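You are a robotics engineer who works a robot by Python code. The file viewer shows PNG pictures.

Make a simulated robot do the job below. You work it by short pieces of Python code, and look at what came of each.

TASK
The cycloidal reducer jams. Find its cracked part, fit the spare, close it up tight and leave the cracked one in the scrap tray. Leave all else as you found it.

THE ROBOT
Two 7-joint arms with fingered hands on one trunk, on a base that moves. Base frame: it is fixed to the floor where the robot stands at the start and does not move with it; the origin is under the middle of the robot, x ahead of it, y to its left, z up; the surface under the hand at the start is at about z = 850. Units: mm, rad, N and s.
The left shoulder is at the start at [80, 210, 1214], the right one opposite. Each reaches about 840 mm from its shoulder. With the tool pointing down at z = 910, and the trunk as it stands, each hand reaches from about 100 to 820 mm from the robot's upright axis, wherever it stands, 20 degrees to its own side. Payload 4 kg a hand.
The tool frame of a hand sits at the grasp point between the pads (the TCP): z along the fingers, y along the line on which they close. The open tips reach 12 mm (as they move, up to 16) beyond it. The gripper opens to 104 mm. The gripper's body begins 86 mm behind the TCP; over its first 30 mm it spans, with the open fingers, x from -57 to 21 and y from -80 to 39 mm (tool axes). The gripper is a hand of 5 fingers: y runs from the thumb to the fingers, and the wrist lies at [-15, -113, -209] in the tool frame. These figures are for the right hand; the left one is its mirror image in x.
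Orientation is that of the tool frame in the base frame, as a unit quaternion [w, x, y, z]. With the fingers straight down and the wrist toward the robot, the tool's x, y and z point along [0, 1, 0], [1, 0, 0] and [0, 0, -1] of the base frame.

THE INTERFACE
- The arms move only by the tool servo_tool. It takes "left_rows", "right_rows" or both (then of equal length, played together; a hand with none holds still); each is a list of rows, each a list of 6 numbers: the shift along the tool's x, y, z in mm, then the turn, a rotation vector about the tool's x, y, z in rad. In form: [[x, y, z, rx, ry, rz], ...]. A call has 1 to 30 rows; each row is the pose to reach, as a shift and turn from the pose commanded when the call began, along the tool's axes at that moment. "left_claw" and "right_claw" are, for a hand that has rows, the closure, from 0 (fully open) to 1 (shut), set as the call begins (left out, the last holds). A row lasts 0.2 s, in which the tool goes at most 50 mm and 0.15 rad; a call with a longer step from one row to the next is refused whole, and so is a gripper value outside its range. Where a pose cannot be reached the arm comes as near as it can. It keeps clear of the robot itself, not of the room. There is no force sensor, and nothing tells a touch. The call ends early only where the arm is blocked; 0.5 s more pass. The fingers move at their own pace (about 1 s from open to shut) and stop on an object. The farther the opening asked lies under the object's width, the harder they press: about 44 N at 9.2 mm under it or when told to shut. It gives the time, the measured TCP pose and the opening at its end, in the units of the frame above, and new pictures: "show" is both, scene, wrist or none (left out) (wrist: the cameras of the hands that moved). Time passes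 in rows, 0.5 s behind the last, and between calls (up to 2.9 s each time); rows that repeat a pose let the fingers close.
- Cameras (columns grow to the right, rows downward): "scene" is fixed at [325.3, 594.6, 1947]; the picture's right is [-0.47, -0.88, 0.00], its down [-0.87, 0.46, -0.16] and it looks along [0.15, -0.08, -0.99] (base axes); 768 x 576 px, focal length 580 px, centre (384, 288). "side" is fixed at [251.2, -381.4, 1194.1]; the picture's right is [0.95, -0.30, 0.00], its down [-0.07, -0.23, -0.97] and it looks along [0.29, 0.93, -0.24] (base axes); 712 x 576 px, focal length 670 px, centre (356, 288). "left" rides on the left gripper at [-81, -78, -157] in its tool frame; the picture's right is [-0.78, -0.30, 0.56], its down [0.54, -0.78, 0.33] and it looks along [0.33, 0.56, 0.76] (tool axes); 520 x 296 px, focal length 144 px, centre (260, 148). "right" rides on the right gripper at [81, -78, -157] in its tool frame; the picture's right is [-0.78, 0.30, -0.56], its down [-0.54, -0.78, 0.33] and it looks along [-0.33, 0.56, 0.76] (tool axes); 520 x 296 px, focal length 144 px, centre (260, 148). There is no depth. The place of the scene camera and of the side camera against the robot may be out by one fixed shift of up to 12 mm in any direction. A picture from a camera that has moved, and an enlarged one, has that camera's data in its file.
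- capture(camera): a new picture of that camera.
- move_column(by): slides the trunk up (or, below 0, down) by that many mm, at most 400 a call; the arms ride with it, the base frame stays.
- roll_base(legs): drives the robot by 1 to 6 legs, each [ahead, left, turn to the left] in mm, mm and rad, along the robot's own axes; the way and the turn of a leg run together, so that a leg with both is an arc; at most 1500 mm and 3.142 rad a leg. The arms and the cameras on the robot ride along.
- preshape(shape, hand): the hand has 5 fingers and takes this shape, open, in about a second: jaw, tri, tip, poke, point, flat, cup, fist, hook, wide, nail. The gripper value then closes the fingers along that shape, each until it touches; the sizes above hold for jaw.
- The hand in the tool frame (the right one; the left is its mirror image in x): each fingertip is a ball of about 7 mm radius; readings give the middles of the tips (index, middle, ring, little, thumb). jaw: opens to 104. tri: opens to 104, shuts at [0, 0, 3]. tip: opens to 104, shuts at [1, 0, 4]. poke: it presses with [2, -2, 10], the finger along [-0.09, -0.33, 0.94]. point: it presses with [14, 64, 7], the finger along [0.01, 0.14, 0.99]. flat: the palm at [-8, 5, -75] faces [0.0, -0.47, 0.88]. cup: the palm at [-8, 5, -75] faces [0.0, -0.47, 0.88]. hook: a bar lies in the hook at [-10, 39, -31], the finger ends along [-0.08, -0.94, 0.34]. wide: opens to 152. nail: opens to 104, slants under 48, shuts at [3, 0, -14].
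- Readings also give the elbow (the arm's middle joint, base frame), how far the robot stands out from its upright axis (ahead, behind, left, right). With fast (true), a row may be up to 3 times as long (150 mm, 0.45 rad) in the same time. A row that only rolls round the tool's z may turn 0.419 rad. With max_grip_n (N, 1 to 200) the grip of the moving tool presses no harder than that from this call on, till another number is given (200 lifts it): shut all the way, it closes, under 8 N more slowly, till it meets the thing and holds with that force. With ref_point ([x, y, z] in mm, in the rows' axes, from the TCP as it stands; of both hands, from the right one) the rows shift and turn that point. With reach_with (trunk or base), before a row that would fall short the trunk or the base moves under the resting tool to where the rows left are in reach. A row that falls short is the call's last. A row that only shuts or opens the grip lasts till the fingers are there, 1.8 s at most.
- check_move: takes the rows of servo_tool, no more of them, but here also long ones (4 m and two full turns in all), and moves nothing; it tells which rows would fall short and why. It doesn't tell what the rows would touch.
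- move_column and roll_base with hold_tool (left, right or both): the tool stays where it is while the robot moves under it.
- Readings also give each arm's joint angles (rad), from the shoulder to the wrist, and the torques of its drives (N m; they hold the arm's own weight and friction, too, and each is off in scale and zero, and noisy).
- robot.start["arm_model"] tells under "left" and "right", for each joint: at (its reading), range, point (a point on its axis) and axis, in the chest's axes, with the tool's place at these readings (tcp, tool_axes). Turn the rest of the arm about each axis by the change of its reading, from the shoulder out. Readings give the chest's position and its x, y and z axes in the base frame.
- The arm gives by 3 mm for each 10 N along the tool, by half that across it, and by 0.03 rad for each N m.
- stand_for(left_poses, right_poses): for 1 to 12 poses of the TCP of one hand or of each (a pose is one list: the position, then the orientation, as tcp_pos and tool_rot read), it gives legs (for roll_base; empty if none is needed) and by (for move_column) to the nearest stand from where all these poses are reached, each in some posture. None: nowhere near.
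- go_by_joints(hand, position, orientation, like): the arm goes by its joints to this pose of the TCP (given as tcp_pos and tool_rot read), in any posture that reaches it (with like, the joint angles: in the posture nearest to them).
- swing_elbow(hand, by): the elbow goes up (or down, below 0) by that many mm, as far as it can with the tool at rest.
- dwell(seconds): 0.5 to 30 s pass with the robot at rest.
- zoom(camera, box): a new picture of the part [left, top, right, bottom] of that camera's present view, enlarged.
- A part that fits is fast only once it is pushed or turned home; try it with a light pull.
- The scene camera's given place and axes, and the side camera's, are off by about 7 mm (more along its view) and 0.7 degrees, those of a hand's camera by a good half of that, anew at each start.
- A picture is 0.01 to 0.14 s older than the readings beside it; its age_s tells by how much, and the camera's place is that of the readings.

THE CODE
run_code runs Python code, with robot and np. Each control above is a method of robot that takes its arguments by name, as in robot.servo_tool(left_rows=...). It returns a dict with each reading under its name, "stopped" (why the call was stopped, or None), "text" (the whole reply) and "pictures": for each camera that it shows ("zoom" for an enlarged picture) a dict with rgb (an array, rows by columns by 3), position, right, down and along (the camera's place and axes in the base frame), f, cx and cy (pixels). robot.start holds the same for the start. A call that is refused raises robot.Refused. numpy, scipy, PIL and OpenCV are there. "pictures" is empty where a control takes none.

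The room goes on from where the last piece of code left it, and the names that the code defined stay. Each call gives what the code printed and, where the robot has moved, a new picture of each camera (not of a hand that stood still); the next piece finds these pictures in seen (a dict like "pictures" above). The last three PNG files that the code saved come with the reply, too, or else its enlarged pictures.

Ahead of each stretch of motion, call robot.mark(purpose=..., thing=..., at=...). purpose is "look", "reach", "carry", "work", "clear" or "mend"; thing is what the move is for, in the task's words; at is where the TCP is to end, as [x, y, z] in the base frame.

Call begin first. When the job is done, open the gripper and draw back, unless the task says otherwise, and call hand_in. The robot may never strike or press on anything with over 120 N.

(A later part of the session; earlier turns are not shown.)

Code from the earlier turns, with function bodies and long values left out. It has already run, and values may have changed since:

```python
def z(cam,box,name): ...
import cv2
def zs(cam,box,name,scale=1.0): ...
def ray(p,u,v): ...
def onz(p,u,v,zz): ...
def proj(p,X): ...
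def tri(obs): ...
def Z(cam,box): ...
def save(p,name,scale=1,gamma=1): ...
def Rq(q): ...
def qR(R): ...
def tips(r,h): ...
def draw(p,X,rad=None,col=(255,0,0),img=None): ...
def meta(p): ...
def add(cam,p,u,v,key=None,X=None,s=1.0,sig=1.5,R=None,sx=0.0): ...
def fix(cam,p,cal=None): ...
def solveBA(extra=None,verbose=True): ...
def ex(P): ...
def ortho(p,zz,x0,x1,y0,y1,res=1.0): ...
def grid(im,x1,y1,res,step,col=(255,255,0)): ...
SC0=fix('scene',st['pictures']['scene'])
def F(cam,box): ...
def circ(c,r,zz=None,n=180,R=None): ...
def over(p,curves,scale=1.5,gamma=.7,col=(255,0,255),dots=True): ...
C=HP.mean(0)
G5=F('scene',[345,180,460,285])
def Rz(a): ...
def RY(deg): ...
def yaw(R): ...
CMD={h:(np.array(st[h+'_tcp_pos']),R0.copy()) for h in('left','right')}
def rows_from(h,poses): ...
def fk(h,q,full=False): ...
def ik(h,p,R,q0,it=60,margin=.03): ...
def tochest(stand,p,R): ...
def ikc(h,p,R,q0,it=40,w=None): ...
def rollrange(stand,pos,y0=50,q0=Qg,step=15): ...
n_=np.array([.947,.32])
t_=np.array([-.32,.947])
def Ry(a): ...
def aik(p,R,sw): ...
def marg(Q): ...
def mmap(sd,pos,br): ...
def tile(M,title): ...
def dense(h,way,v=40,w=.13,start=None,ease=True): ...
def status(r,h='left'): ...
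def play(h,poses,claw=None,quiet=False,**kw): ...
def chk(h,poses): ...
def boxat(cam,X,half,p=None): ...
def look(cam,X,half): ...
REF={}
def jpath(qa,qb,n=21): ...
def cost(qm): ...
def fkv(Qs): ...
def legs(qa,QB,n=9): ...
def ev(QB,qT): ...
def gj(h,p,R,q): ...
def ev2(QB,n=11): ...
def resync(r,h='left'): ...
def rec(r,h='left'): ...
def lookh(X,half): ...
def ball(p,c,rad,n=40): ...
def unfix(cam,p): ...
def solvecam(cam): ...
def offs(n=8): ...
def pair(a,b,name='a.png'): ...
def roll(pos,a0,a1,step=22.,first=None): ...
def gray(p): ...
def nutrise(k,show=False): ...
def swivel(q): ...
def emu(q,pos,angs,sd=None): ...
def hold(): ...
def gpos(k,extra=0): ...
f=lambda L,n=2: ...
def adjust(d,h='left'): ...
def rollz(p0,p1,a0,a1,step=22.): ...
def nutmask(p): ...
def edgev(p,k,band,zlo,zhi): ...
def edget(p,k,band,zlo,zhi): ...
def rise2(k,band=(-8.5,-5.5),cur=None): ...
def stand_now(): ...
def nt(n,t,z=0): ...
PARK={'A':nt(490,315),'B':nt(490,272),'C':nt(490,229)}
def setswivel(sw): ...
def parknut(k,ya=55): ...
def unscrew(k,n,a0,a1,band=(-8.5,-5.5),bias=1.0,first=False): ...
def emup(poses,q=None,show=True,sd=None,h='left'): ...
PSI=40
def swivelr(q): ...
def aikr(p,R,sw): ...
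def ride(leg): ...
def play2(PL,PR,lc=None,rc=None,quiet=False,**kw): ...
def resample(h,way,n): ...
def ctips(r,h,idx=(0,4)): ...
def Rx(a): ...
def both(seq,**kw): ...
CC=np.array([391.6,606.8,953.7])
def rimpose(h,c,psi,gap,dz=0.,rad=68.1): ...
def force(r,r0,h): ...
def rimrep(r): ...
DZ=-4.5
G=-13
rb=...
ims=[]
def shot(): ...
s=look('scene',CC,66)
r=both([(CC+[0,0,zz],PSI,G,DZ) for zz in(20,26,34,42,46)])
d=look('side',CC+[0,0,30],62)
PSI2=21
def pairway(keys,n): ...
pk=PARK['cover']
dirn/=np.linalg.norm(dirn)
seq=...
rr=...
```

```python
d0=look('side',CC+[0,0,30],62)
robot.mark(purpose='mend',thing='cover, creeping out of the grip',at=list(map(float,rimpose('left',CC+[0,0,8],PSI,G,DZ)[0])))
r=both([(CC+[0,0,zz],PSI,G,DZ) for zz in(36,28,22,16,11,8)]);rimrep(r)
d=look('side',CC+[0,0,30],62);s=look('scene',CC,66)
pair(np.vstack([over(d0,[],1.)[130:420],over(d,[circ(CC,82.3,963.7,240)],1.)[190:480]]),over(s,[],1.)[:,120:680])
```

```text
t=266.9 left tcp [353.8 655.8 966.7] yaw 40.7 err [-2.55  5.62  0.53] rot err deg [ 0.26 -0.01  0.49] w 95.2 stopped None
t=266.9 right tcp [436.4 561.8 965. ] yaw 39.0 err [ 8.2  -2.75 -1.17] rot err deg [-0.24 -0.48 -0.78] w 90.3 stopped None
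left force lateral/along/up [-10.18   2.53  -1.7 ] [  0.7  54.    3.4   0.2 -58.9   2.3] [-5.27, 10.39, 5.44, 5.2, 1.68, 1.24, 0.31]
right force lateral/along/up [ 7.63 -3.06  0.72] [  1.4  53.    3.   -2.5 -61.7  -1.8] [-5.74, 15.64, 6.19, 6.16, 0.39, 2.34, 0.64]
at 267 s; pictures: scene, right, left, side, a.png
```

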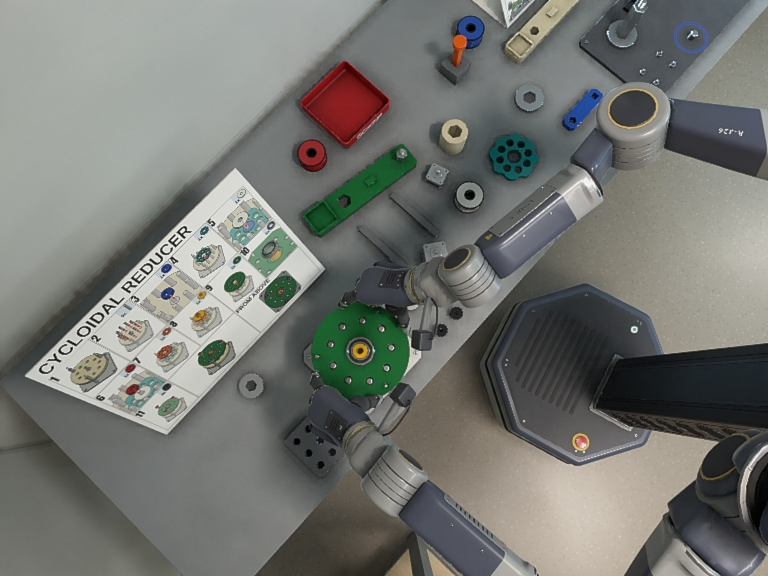

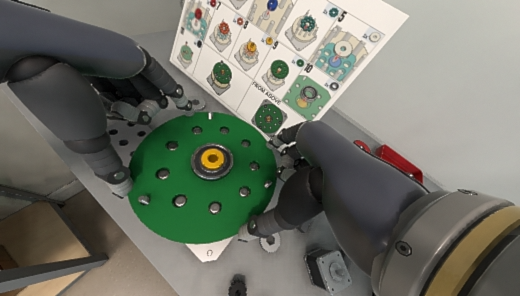

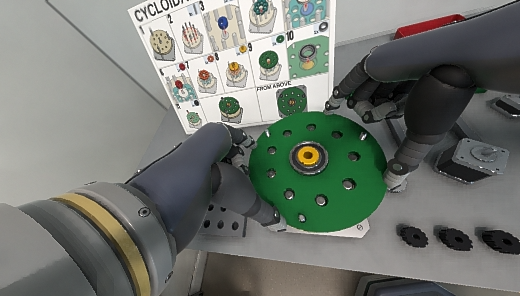

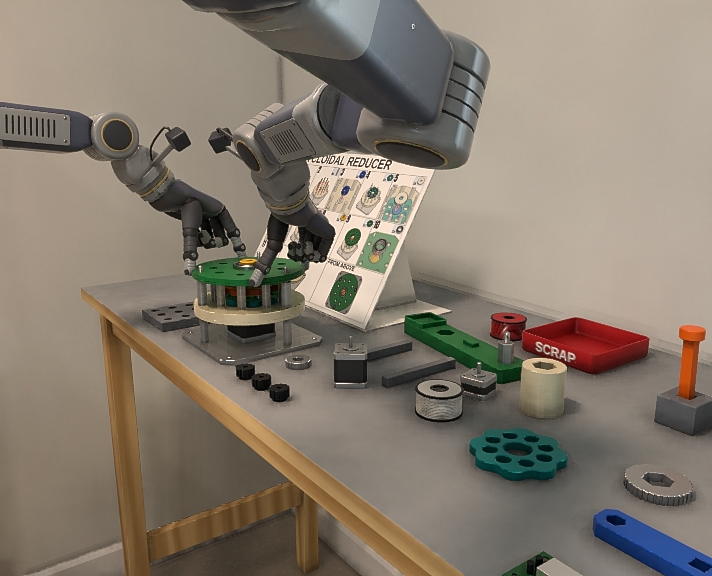

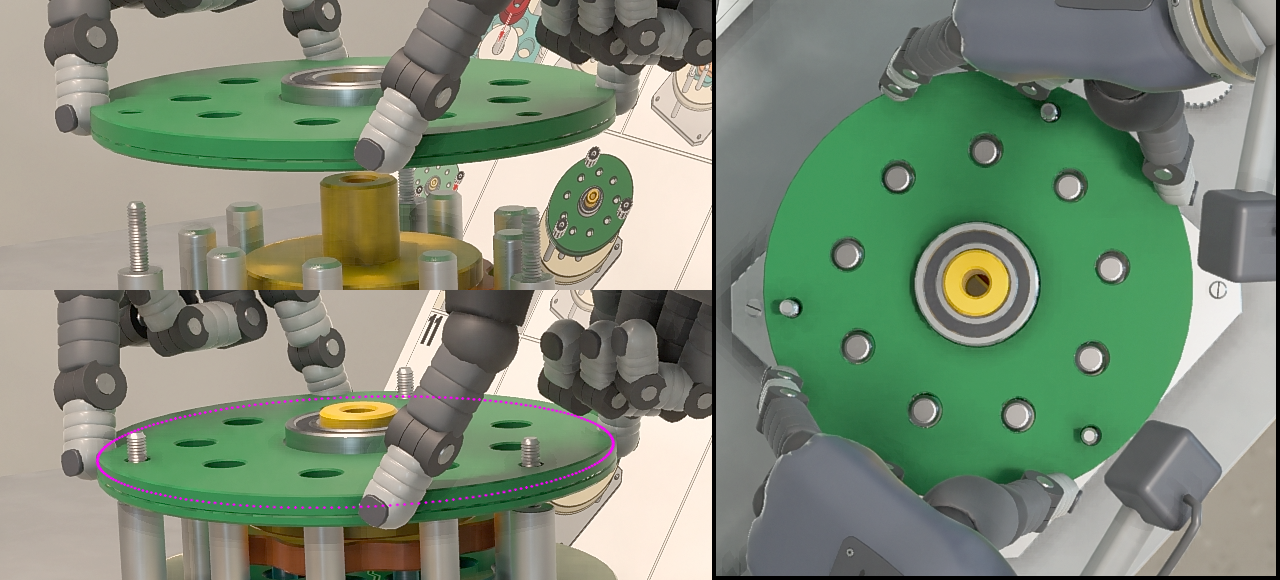

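```python
r0_=r
r=both([(CC+[0,0,zz],PSI,G,DZ) for zz in(5,2,-1,-3.5)]);rimrep(r)
d=look('side',CC+[0,0,10],62)
save(over(d,[circ(CC,82.3,963.7,240)],1.4)[150:560],'a.png')
```

```text
t=270.5 left tcp [353.6 656.4 959.4] yaw 40.6 err [-2.75  6.22  4.73] rot err deg [ 0.48 -0.38  0.41] w 97.3 stopped None
t=270.5 right tcp [435.5 561.5 958.8] yaw 39.2 err [ 7.3  -3.05  4.13] rot err deg [ 0.1  -0.39 -0.59] w 90.3 stopped None
left force lateral/along/up [-11.97   4.07 -11.47] [ -0.5  54.3   4.4  -0.8 -59.8   1.2] [-5.88, 7.18, 1.98, 4.21, 1.37, 0.3, 0.19]
right force lateral/along/up [ 7.75 -3.28 -5.91] [  0.4  54.1   3.5  -1.9 -61.6  -0.7] [-6.34, 12.12, 3.9, 5.13, 0.75, 1.51, 0.55]
at 271 s; pictures: scene, right, left, side, a.png
```

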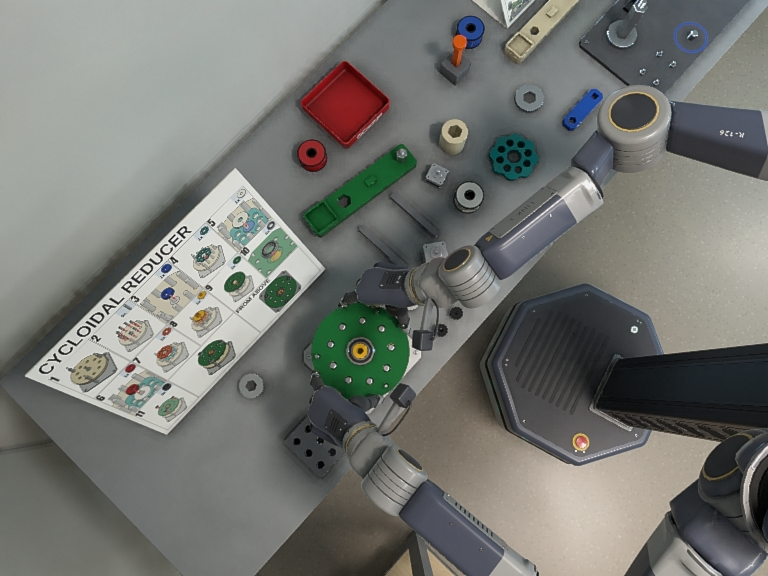

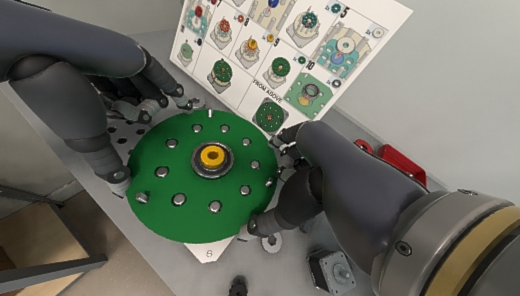

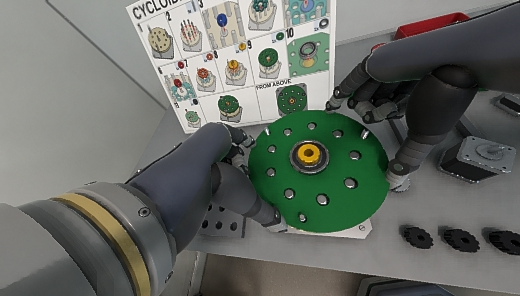

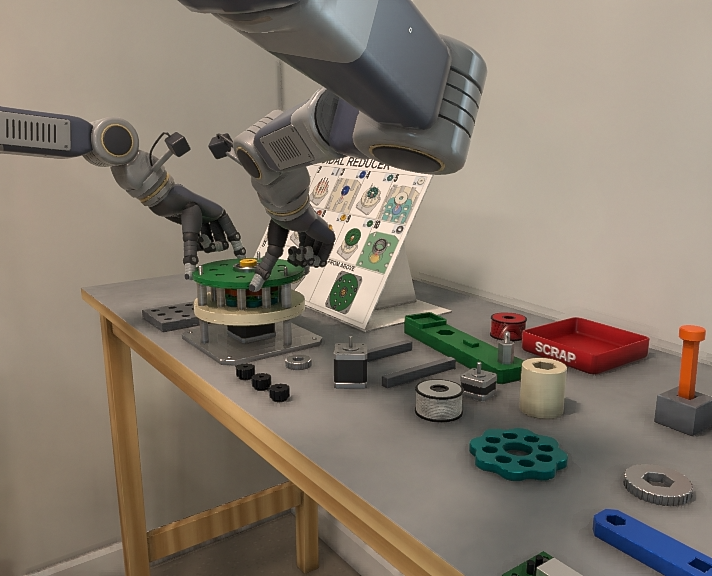

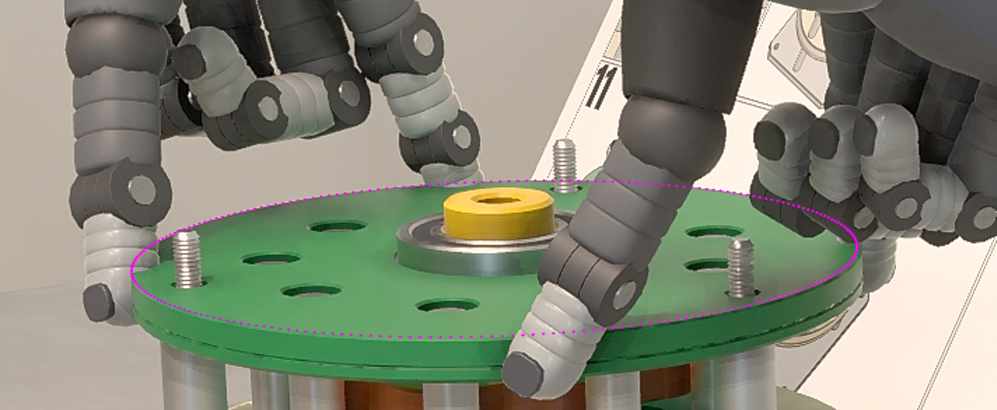

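```python
d=look('side',PARK['B']+[0,0,860],30)
top=[onz(fix('scene',G5) if False else G5,*(np.array(uv)/1.5),898) for uv in[(745,540),(918,505),(958,668),(790,712)]]
NT=lambda p:np.array([p[:2]@n_,p[:2]@t_])
print('motor corners n,t',[NT(p) for p in top])
PARK['cover']=nt(484,165,866)
FEET={'A':nt(484+42,165-18),'B':nt(484-24,165-33)}
print(PARK['cover'],FEET,[np.linalg.norm((p-PARK['cover'])[:2]) for p in top])
save(over(d,[circ(PARK[k],12,866,40) for k in 'ABC'],1.2),'a.png')
TILT=np.radians(26);PSI2=24
pk=PARK['cover'];dirn=(pk-CC)*[1,1,0];dirn/=np.linalg.norm(dirn)
seq=pairway([(CC,PSI,G,-9),(CC+[0,0,46],PSI,G,-9),(CC+dirn*170+[0,0,46],30,G,-9),(pk+[0,0,85],PSI2,G,-9),(pk,PSI2,G,-9)],26)
for h in('left','right'): emup([rimpose(h,*a) for a in seq],h=h)
TILT=np.radians(20)
yr=50
w=dense('right',[rimpose('right',CC+[0,0,0],PSI,10,DZ),(np.array([440,500,975.]),RY(45)),(PARK['A']+[10,-8,910],RY(yr)),(PARK['A']+[0,0,864],RY(yr)),(PARK['A']+[0,0,890],RY(yr)),(FEET['A']+[0,0,890],RY(yr)),(FEET['B']+[0,0,864],RY(yr))]);emup(w,h='right')
```

```text
motor corners n,t [array([618.39, 227.68]), array([595.33, 195.17]), array([563.7 , 216.92]), array([584.47, 249.98])]
[405.55 311.13 866.  ] {'A': array([451.08, 307.53,   0.  ]), 'B': array([393.38, 272.2 ,   0.  ])} [np.float64(148.7490598219366), np.float64(115.79649297499346), np.float64(95.54931993691675), np.float64(132.01474246290863)]
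left rows 26 ok True min margin 0.44 (j3 row 25) min|q6| 0.60 end [ 1.34  0.74 -2.12  1.77  0.49 -0.6   0.86] sw 59 elbow [ -53.  484. 1091.]
right rows 26 ok True min margin 0.31 (j3 row 25) min|q6| 0.76 end [ 0.96  0.81 -2.26  1.84 -0.15 -0.95  1.97] sw 0 elbow [ 467. -159. 1107.]
right rows 15 ok True min margin 0.44 (j3 row 14) min|q6| 0.86 end [ 0.45  1.   -2.13  1.81  0.16 -1.2   1.58] sw 0 elbow [ 520.  -46. 1151.]
at 273 s; pictures: a.png
```

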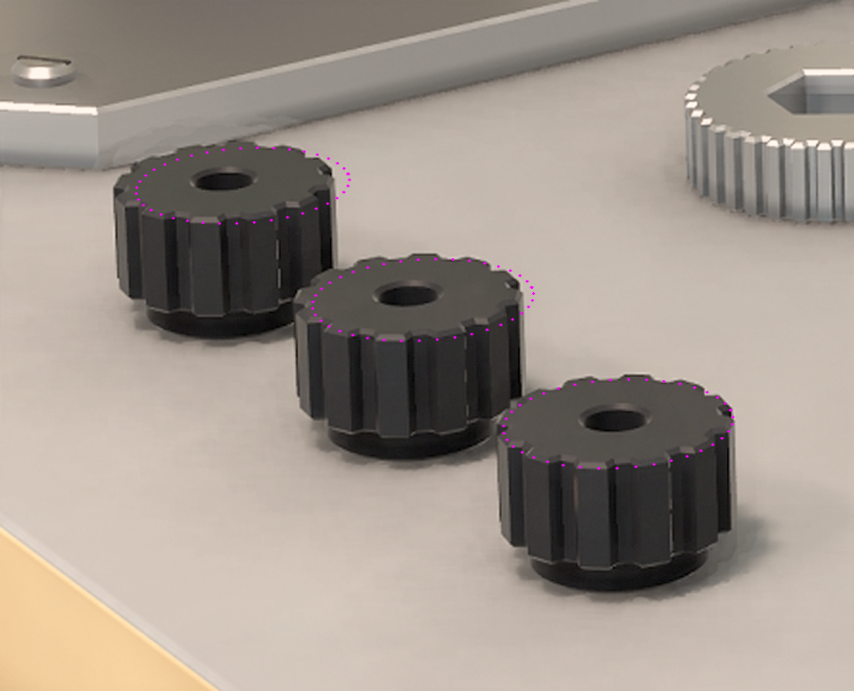

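```python
NUT={k:onz(d,*(np.array(uv)/1.2),866)*[1,1,0] for k,uv in dict(A=(223,178),B=(408,292),C=(615,418)).items()};print(NUT)
PARK['cover']=nt(485,163,866);FEET={'A':nt(527,147),'B':nt(462,130)}
robot.mark(purpose='clear',thing='cover of the reducer',at=list(map(float,rimpose('left',CC,PSI,10,DZ)[0])))
r=both([(CC+[0,0,-1],PSI,-8,DZ),(CC,PSI,0,DZ),(CC,PSI,9,DZ)],quiet=True)
adjust([0,0,1.5],'right')
robot.mark(purpose='reach',thing='thumb nut, as a foot for the cover',at=list(map(float,NUT['A']+[0,0,863.7])))
w=dense('right',[(np.array([440,515,965.]),RY(44)@Ry(.2)),(NUT['A']+[14,-6,915],RY(yr)),(NUT['A']+[0,0,882],RY(yr))],v=[25,35,20])
r=play('right',w,claw=.6)
T=ctips(r,'right');print(r['right_fingertips'],r['left_fingertips'])
def lookr(X,half):
    p=fix('right',robot.capture(camera='right')['pictures']['right']);return F('right',boxat('right',X,half,p))
d=look('side',NUT['A']+[0,0,870],26);hc=lookr(NUT['A']+[0,0,870],28)
pair(over(d,[ball(d,t,7) for t in T],1),over(hc,[(NUT['A']+[0,0,866])[None]]+[ball(hc,t,7) for t in T],1.5))
```

```text
{'A': array([361.39, 458.09,   0.  ]), 'B': array([375.77, 417.07,   0.  ]), 'C': array([390.68, 375.17,   0.  ])}
t=276.4 right tcp [362.4 457.5 879.3] yaw 50.0 err [ 1.01 -0.59 -2.7 ] rot err deg [-0.12 -0.32  0.01] w 42.3 stopped None
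[[-0.1, 27.8, 4.0], [-9.2, -4.4, -46.8], [-25.5, -6.7, -54.8], [-36.2, -8.4, -61.2], [0.1, -29.3, 2.3]] [[-0.2, 56.9, 2.7], [9.0, -3.9, -46.5], [24.5, -6.9, -54.9], [36.6, -7.5, -61.5], [-0.9, -59.0, 1.7]]
at 276 s; pictures: scene, right, left, side, a.png
```

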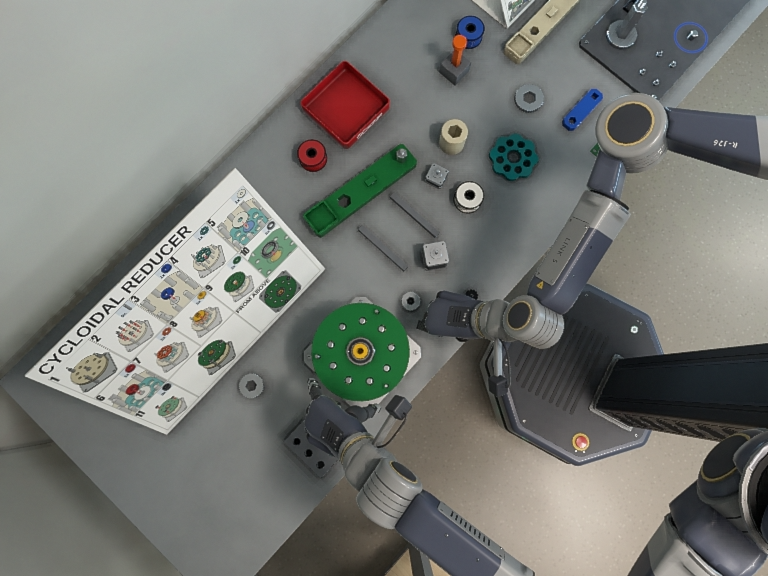

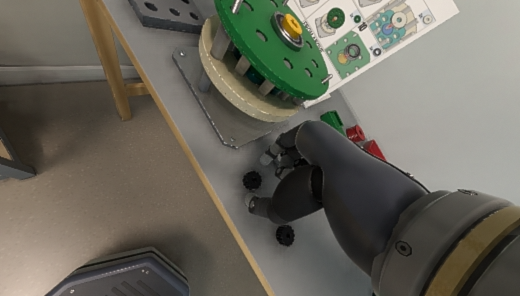

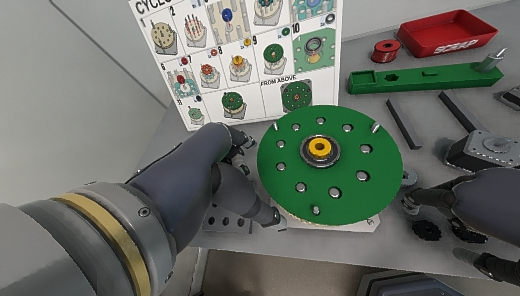

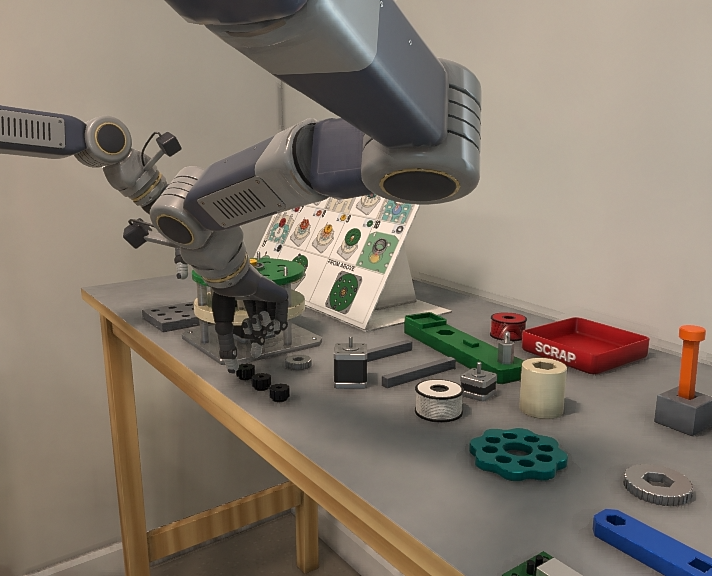

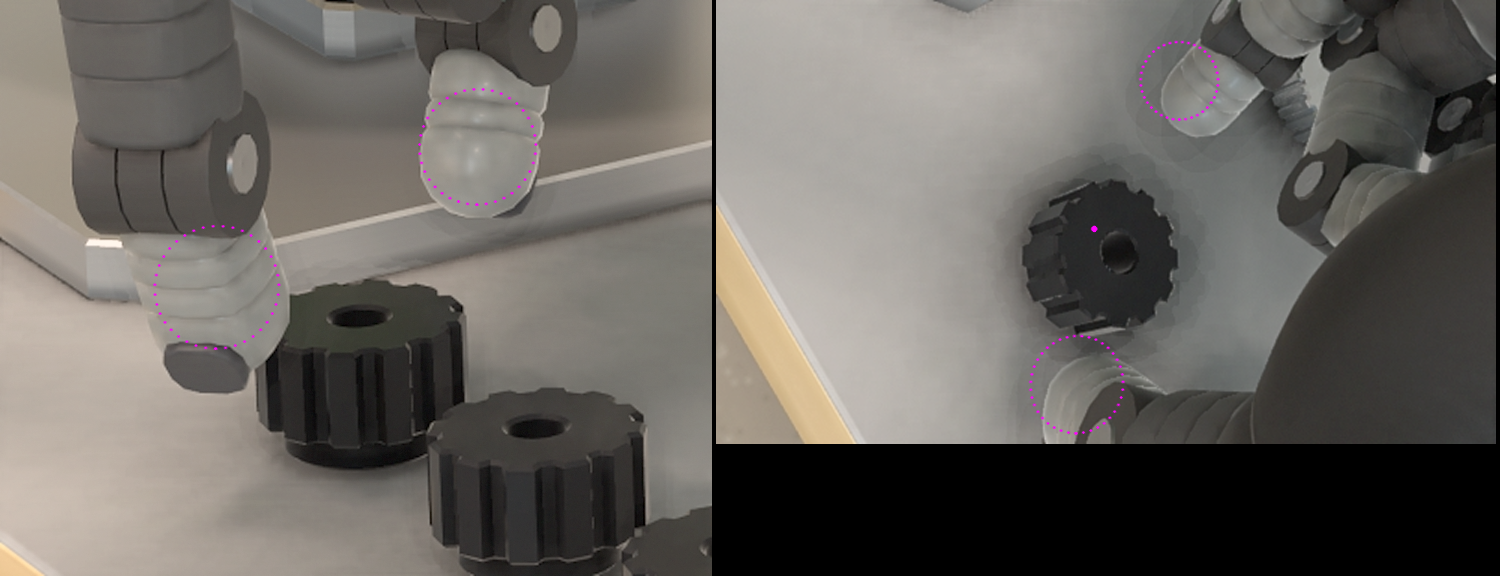

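```python
adjust([.6,-.3,-2.2],'right')
def hop(h,src,dst,ya,zg=864.,up=30,first=True,thing='thumb nut, as a foot for the cover'):
    R=RY(ya);play(h,dense(h,[(src+[0,0,zg],R)],v=9),quiet=True)
    robot.mark(purpose='carry',thing=thing,at=list(map(float,dst+[0,0,zg])))
    r=play(h,hold2(h),claw=1,max_grip_n=8);print(np.array(r[h+'_fingertips'])[[0,4]].ravel())
    assert r[h+'_width']>15
    r=play(h,dense(h,[(src+[0,0,zg+up*.7],R),(src*.85+dst*.15+[0,0,zg+up],R),(src*.1+dst*.9+[0,0,zg+up],R),(dst+[0,0,zg+12],R),(dst+[0,0,zg-.2],R)],v=[12,25,35,20,7]))
def hold2(h): return [(CMD[h][0].copy(),CMD[h][1].copy())]
hop('right',NUT['A'],FEET['A'],yr)
robot.mark(purpose='reach',thing='thumb nut, as a foot for the cover',at=list(map(float,NUT['B']+[0,0,864])))
R=RY(yr);r=play('right',hold2('right')+dense('right',[(FEET['A']+[0,0,886],R),(FEET['A']*.5+NUT['B']*.5+[0,0,895],R),(NUT['B']+[0,0,886],R)],v=[15,35,30]),claw=.6,quiet=True)
hop('right',NUT['B'],FEET['B'],yr)
robot.mark(purpose='reach',thing='cover of the reducer',at=[440,560,960])
TILT=np.radians(26);DZ=-9.5
wr=[(FEET['B']+[0,0,890],R),(FEET['B']+[10,60,960],RY(46)@Ry(.15)),rimpose('right',CC,PSI,32,DZ+8),rimpose('right',CC,PSI,8,DZ)]
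w=dense('right',wr,v=[15,40,40,15]);emup(w,h='right')
PL=[CMD['left']]+resample('left',[rimpose('left',CC,PSI,10,DZ+3),rimpose('left',CC,PSI,8,DZ)],len(w))
r=play2(PL[:3],hold2('right')+w[:2],rc=.6,quiet=True)
r=play2(PL[3:],w[2:],rc=0,max_grip_n=200)
s=look('scene',PARK['cover'],60);d=look('side',CC+[0,0,0],62);TT=np.vstack([ctips(r,'left'),ctips(r,'right')])
pair(over(d,[ball(d,t,7.2) for t in TT],1.1)[:576],over(s,[circ(PARK['cover'],83,876,150)],1)[:,100:680])
```

```text
t=279.2 right tcp [361.9 457.1 865.1] yaw 50.0 err [ 0.51 -0.99  1.1 ] rot err deg [-0.12 -0.32  0.01] w 22.7 stopped None
[  1.1  17.1   4.2  -0.2 -17.7   2.4]
t=281.7 right tcp [452.  306.2 865.5] yaw 50.0 err [-0.03 -1.65  1.7 ] rot err deg [ 0.03 -0.25  0.01] w 21.5 stopped None
t=287.6 right tcp [375.5 416.  865.3] yaw 50.0 err [-0.27 -1.07  1.3 ] rot err deg [-0.12 -0.32  0.01] w 21.8 stopped None
[  0.1  15.6   4.2  -0.3 -18.7   2.2]
t=289.9 right tcp [396.5 270.6 864.3] yaw 50.0 err [ 0.59 -0.35  0.5 ] rot err deg [-0.12 -0.32  0.01] w 21.5 stopped None
right rows 12 ok True min margin 0.42 (j3 row 0) min|q6| 0.74 end [-0.14  1.16 -1.53  0.98  0.67 -0.74  1.46] sw 0 elbow [ 483.  104. 1183.]
t=294.8 left tcp [341.7 666.4 953.7] yaw 40.1 err [-1.   -0.03  0.62] rot err deg [ 0.07 -0.04 -0.15] w 101.8 stopped None
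t=294.8 right tcp [442.  547.4 954.4] yaw 39.8 err [ 0.16 -0.89  1.32] rot err deg [-0.26 -0.1   0.02] w 103.3 stopped None
at 295 s; pictures: scene, right, left, side, a.png
```

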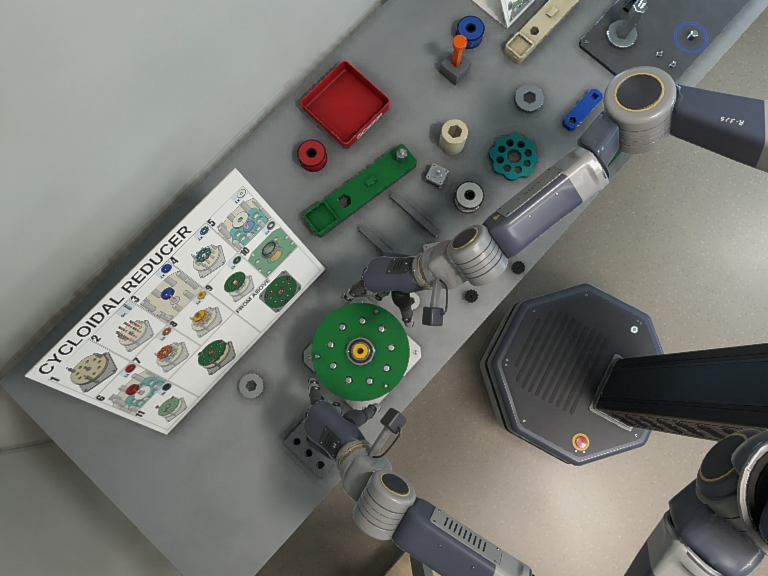

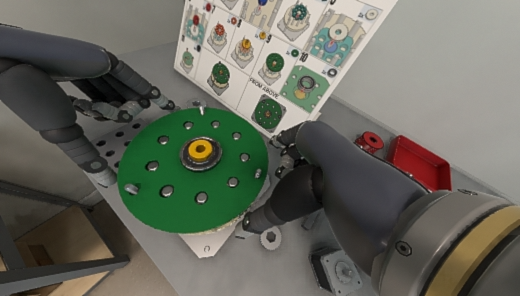

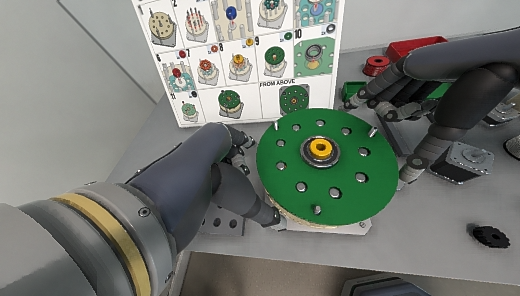

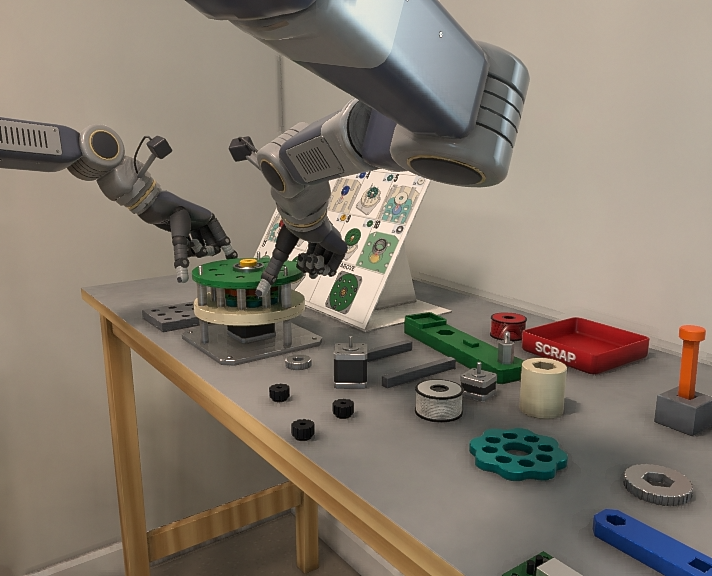

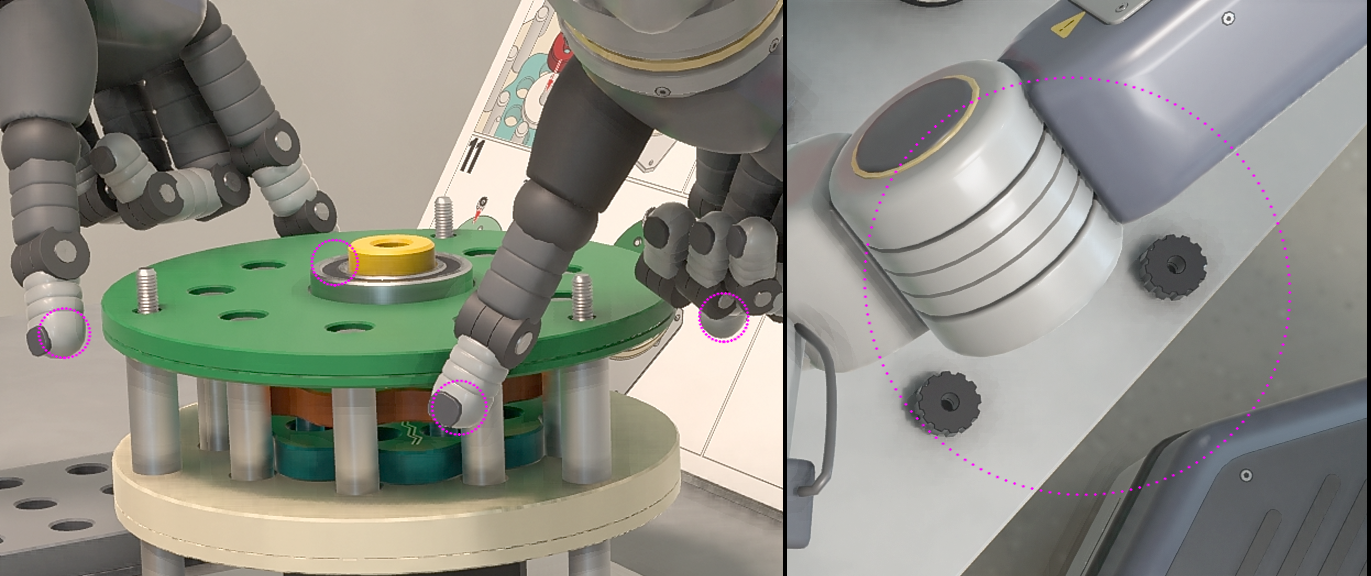

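```python
adjust([0,-.6,.9],'right');G=-12
robot.mark(purpose='carry',thing='cover with its bearing',at=list(map(float,rimpose('left',PARK['cover'],PSI2,G,DZ)[0])))
rb=r
r=both([(CC,PSI,g,DZ) for g in(3,-2,-6,-10,G,G,G,G)],quiet=True);rimrep(r);ims=[]
def shot(zz):
    d=look('side',CC+[0,0,20],62);ims.append(over(d,[circ(CC,82.3,963.7+zz,240)],1.3)[130:530])
shot(0)
r=both([(CC+[0,0,zz],PSI,G,DZ) for zz in(2,5,8,11,14,17)]);rimrep(r);shot(17)
save(np.vstack(ims),'a.png')
```

```text
left force lateral/along/up [-7.91  2.14 -4.37] [ -0.4  59.2   2.2   0.4 -61.1   1.3] [-3.54, 10.43, 4.28, 4.24, 1.32, 0.3, 0.03]
right force lateral/along/up [ 8.    2.55 -1.5 ] [  1.4  60.7   1.7  -1.2 -61.3   1. ] [-4.94, 14.97, 5.37, 4.46, 0.14, 1.98, 0.57]
t=298.5 left tcp [354.1 654.6 970.1] yaw 40.2 err [-1.46  3.49  0.02] rot err deg [ 0.32 -0.04 -0.11] w 98.3 stopped None
t=298.5 right tcp [433.6 560.8 966.9] yaw 40.0 err [ 4.62 -2.81 -3.18] rot err deg [-0.65 -0.2   0.22] w 95.4 stopped None
left force lateral/along/up [-6.36  2.4  -0.63] [ -0.4  59.2   2.2  -0.3 -60.1   1.1] [-2.84, 11.91, 5.98, 4.34, 1.32, 0.86, 0.25]
right force lateral/along/up [6.53 0.78 4.17] [  0.6  58.4   2.4  -0.1 -59.7   0.7] [-5.28, 17.5, 7.17, 4.99, 0.06, 2.1, 0.84]
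at 299 s; pictures: scene, right, left, side, a.png
```

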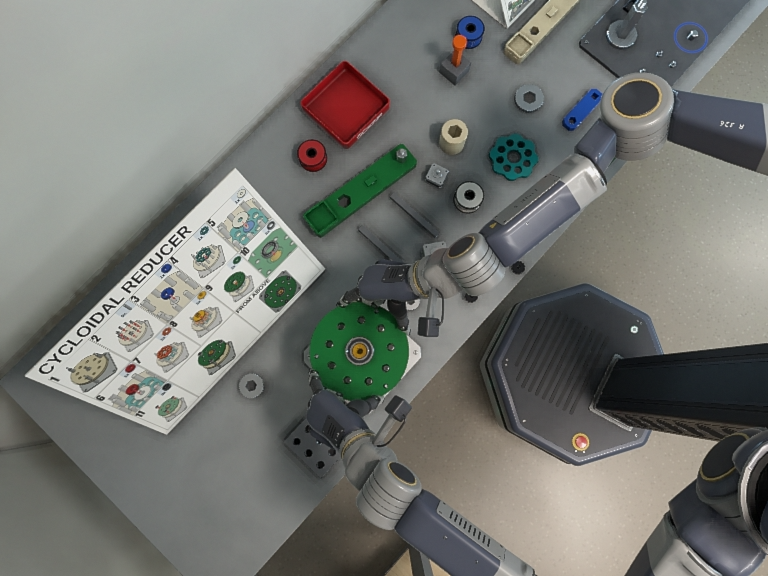

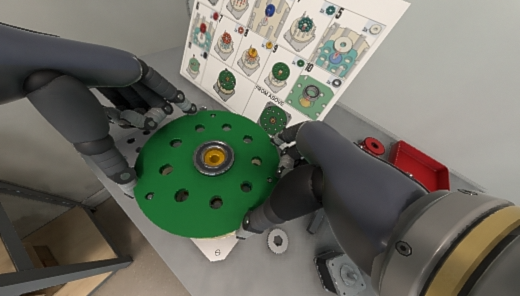

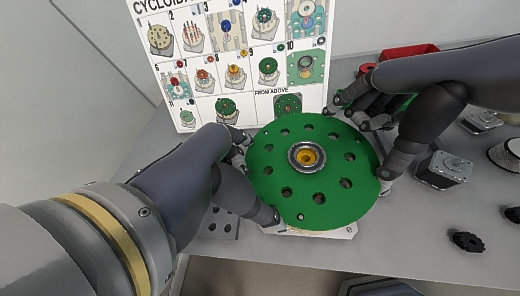

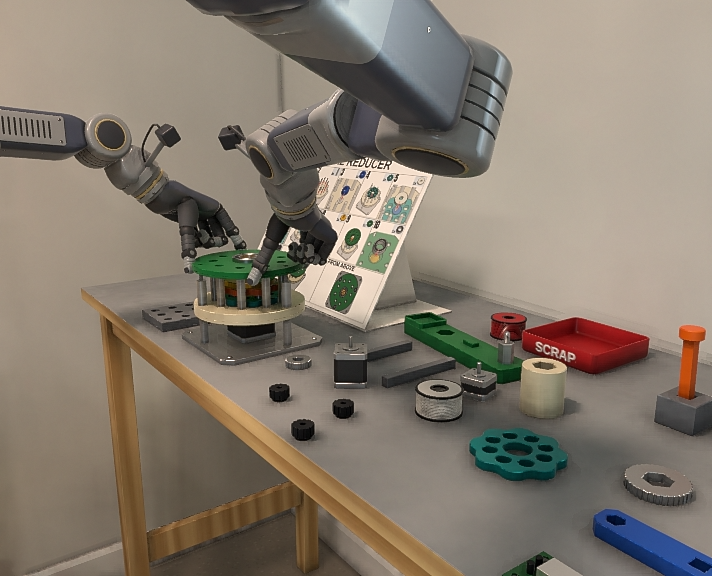

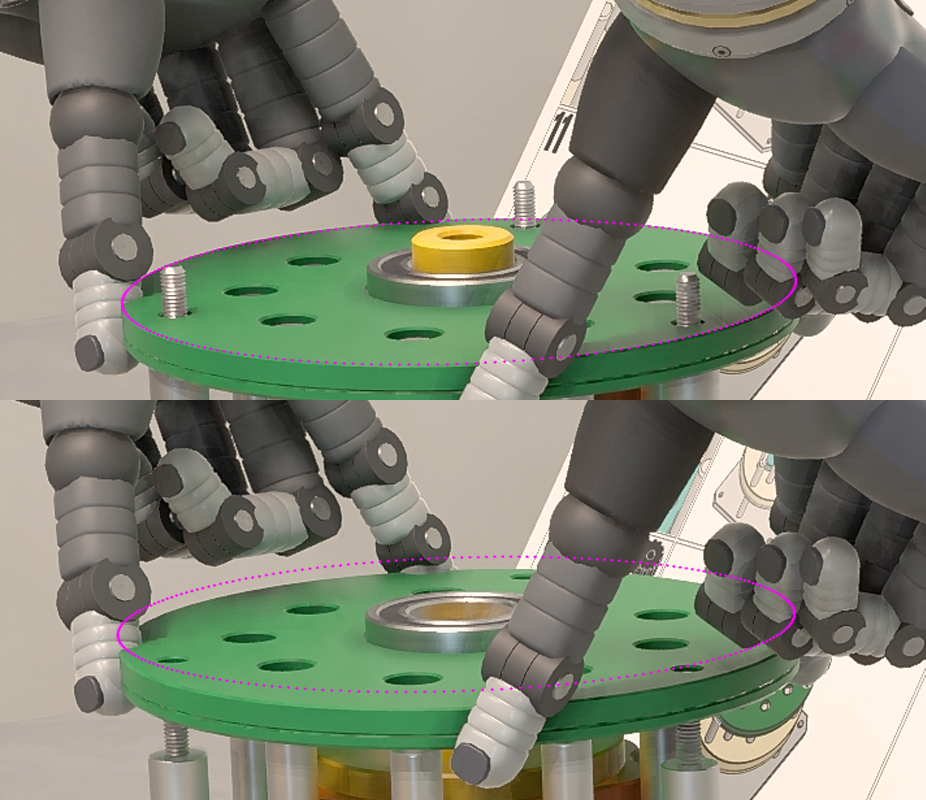

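```python
G=-13;ims=[]
r=both([(CC+[0,0,zz],PSI,G,DZ) for zz in(20,25,32,40,47,50)]);rimrep(r)
d=look('side',CC+[0,0,45],62);save(over(d,[circ(CC,82.3,963.7+46.3,240)],1.3)[130:600],'a.png')
```

```text
t=302.4 left tcp [ 352.9  655.  1002. ] yaw 40.8 err [-3.3   4.65 -1.08] rot err deg [0.23 0.09 0.54] w 89.1 stopped None
t=302.4 right tcp [433.3 561.2 998.6] yaw 39.4 err [ 4.96 -3.18 -4.48] rot err deg [-0.46 -0.35 -0.36] w 91.5 stopped None
left force lateral/along/up [-10.21   2.29  -1.61] [  0.   57.7   2.9   1.7 -60.1   0.7] [-5.03, 11.07, 5.31, 5.47, 1.93, 0.72, 0.28]
right force lateral/along/up [9.56 1.72 2.6 ] [  0.   53.5   2.9  -0.1 -59.7   0.7] [-6.02, 16.7, 6.96, 5.49, 0.18, 2.8, 0.73]
at 303 s; pictures: scene, right, left, side, a.png
```

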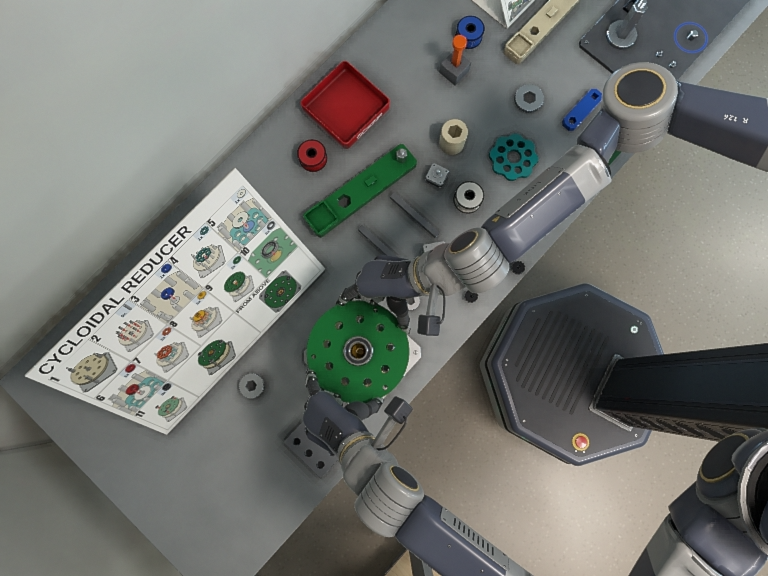

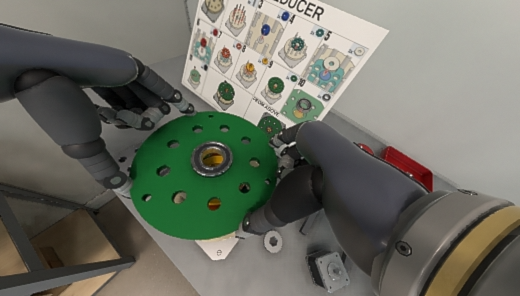

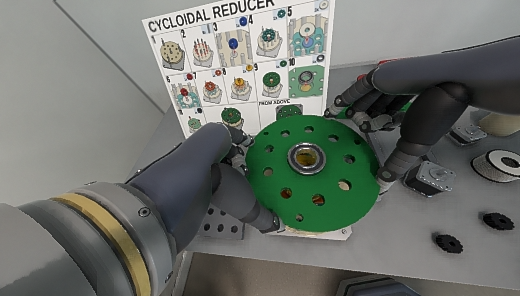

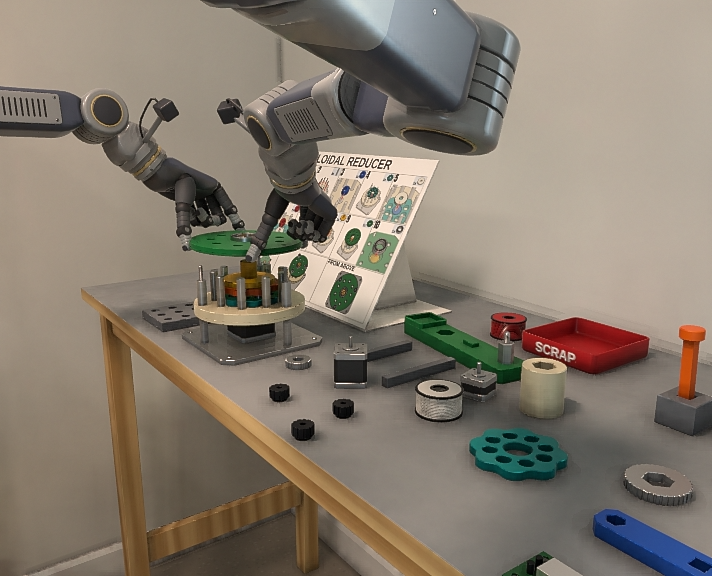

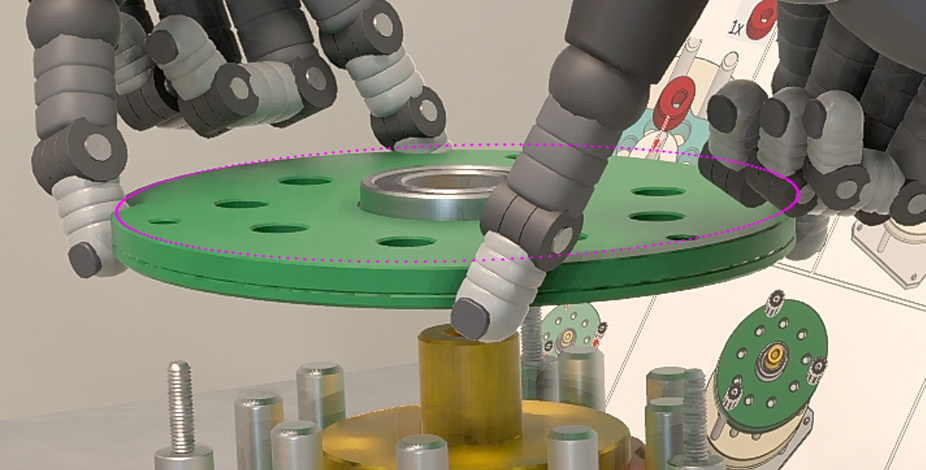

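```python
pk=PARK['cover'];dirn=(pk-CC)*[1,1,0];dirn/=np.linalg.norm(dirn)
seq=pairway([(CC+[0,0,50],PSI,G,DZ),(CC+dirn*200+[0,0,52],29,G,DZ),(pk-dirn*20+[0,0,112],25,G,DZ),(pk+[0,0,80],PSI2,G,DZ),(pk+[0,0,15],PSI2,G,DZ)],22)
r=both(seq)
d=look('side',pk+[0,0,12],72);s=look('scene',pk,62)
pair(over(d,[circ(pk,82.3,876+10,240)],1.2)[80:656],over(s,[circ(pk,83,886,150)],1)[:,100:680])
```

```text
t=309.4 left tcp [384.7 366.4 880. ] yaw 24.9 err [-0.41  5.22 -0.38] rot err deg [ 0.29 -0.04  0.6 ] w 88.0 stopped None
t=309.4 right tcp [435.  254.6 878.6] yaw 23.1 err [ 4.24 -4.06 -1.78] rot err deg [-0.58 -0.49 -0.68] w 86.5 stopped None
at 310 s; pictures: scene, right, left, side, a.png
```

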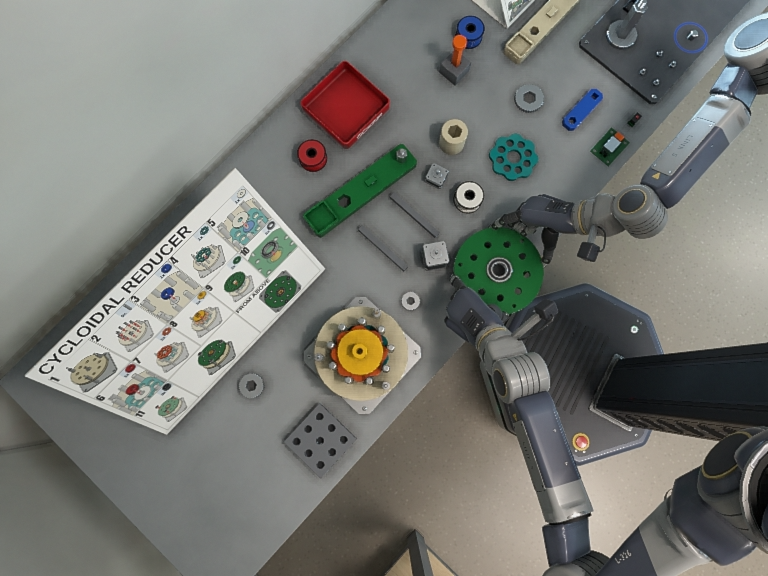

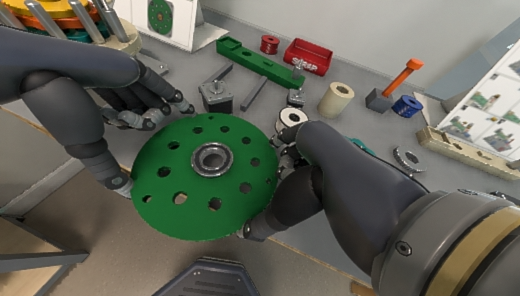

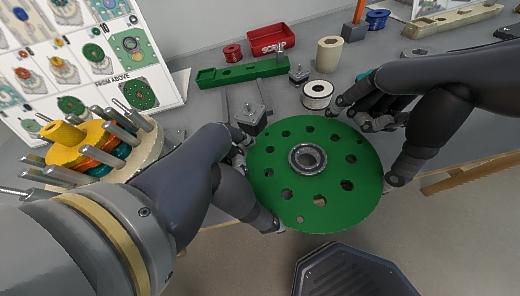

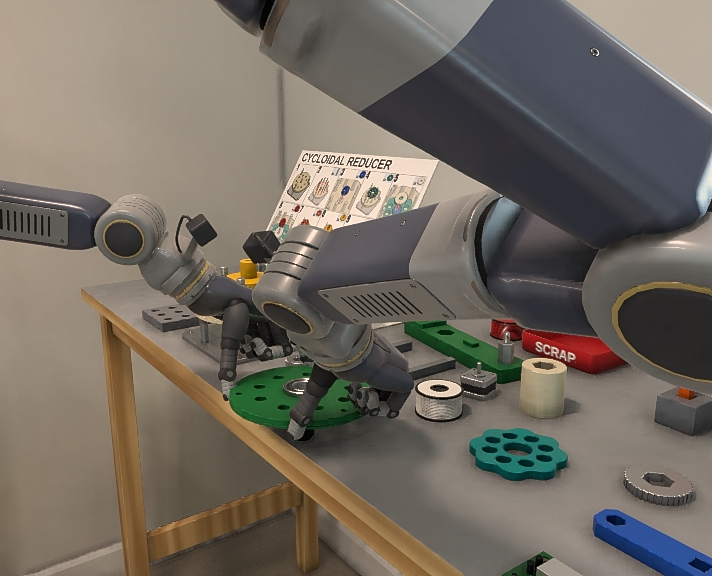

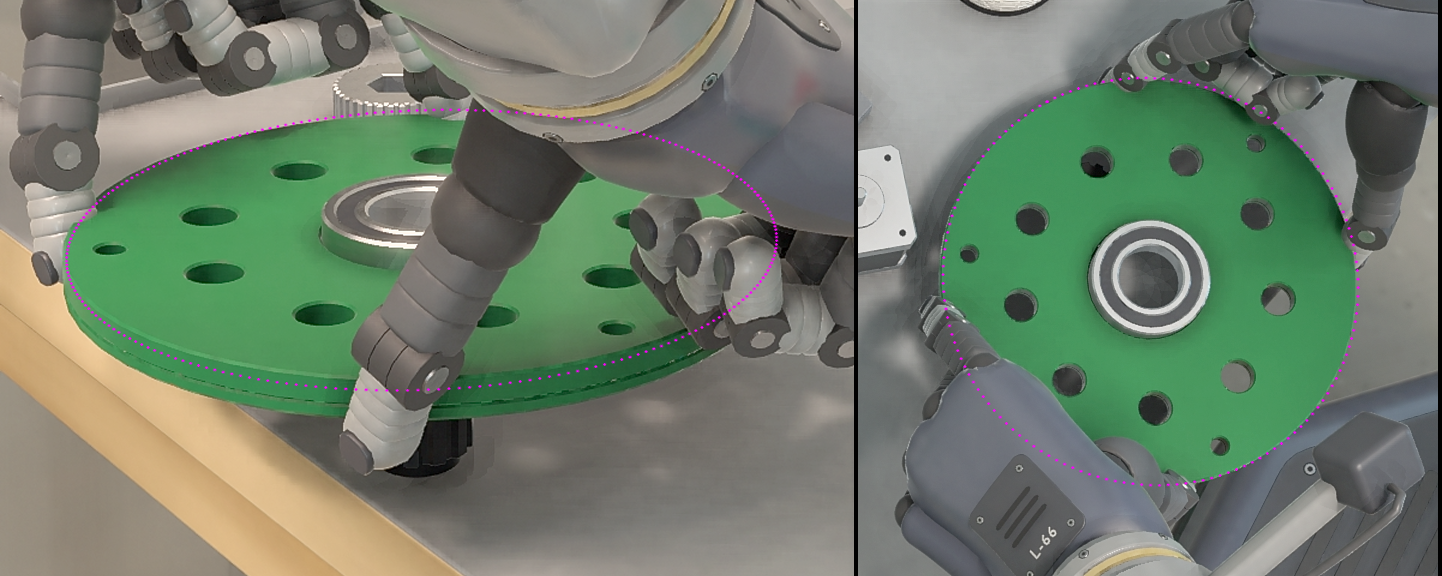

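```python
r=both([(pk+[0,0,zz],PSI2,G,DZ) for zz in(11,7,3.5,1.5)],quiet=True)
robot.mark(purpose='clear',thing='cover of the reducer',at=list(map(float,rimpose('left',pk+[0,0,40],PSI2,10,DZ)[0])))
r=both([(pk+[0,0,1],PSI2,g,DZ) for g in(-9,-5,-1,4,8)]+[(pk+[0,0,12],PSI2,10,DZ),(pk+[0,0,35],PSI2,11,DZ)])
RP=(np.array([575,40,1190.]),RY(25))
w=dense('right',[(np.array([480,190,1000.]),RY(24)@Ry(.25)),RP]);emup(w,h='right')
r=play('right',w)
sC=look('scene',C,40);dC=look('side',C-[0,0,15],44);sP=look('scene',pk,60);REF['s_flange']=sC;REF['d_flange']=dC
pair(over(sC,[],1)[:,90:680],over(dC,[],1));save(over(sP,[circ(pk,83,876,150)],.7),'b.png')
```

```text
t=315.6 left tcp [375.8 383.1 899.7] yaw 24.6 err [ 0.45 -0.   -0.68] rot err deg [-0.06 -0.27  0.29] w 91.7 stopped None
t=315.6 right tcp [440.5 235.4 899.8] yaw 23.8 err [-0.02 -1.33 -0.58] rot err deg [-0.09 -0.21  0.06] w 92.0 stopped None
right rows 11 ok True min margin 0.20 (j2 row 10) min|q6| 1.03 end [ 1.59  1.96 -1.3   2.19  1.55 -1.12  0.91] sw 0 elbow [ 394. -310. 1413.]
t=319.0 right tcp [ 574.5   39.7 1191. ] yaw 24.9 err [-0.5 -0.3  1. ] rot err deg [-0.19  0.12 -0.09] w 92.0 stopped None
at 319 s; pictures: scene, right, left, side, a.png, b.png
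```

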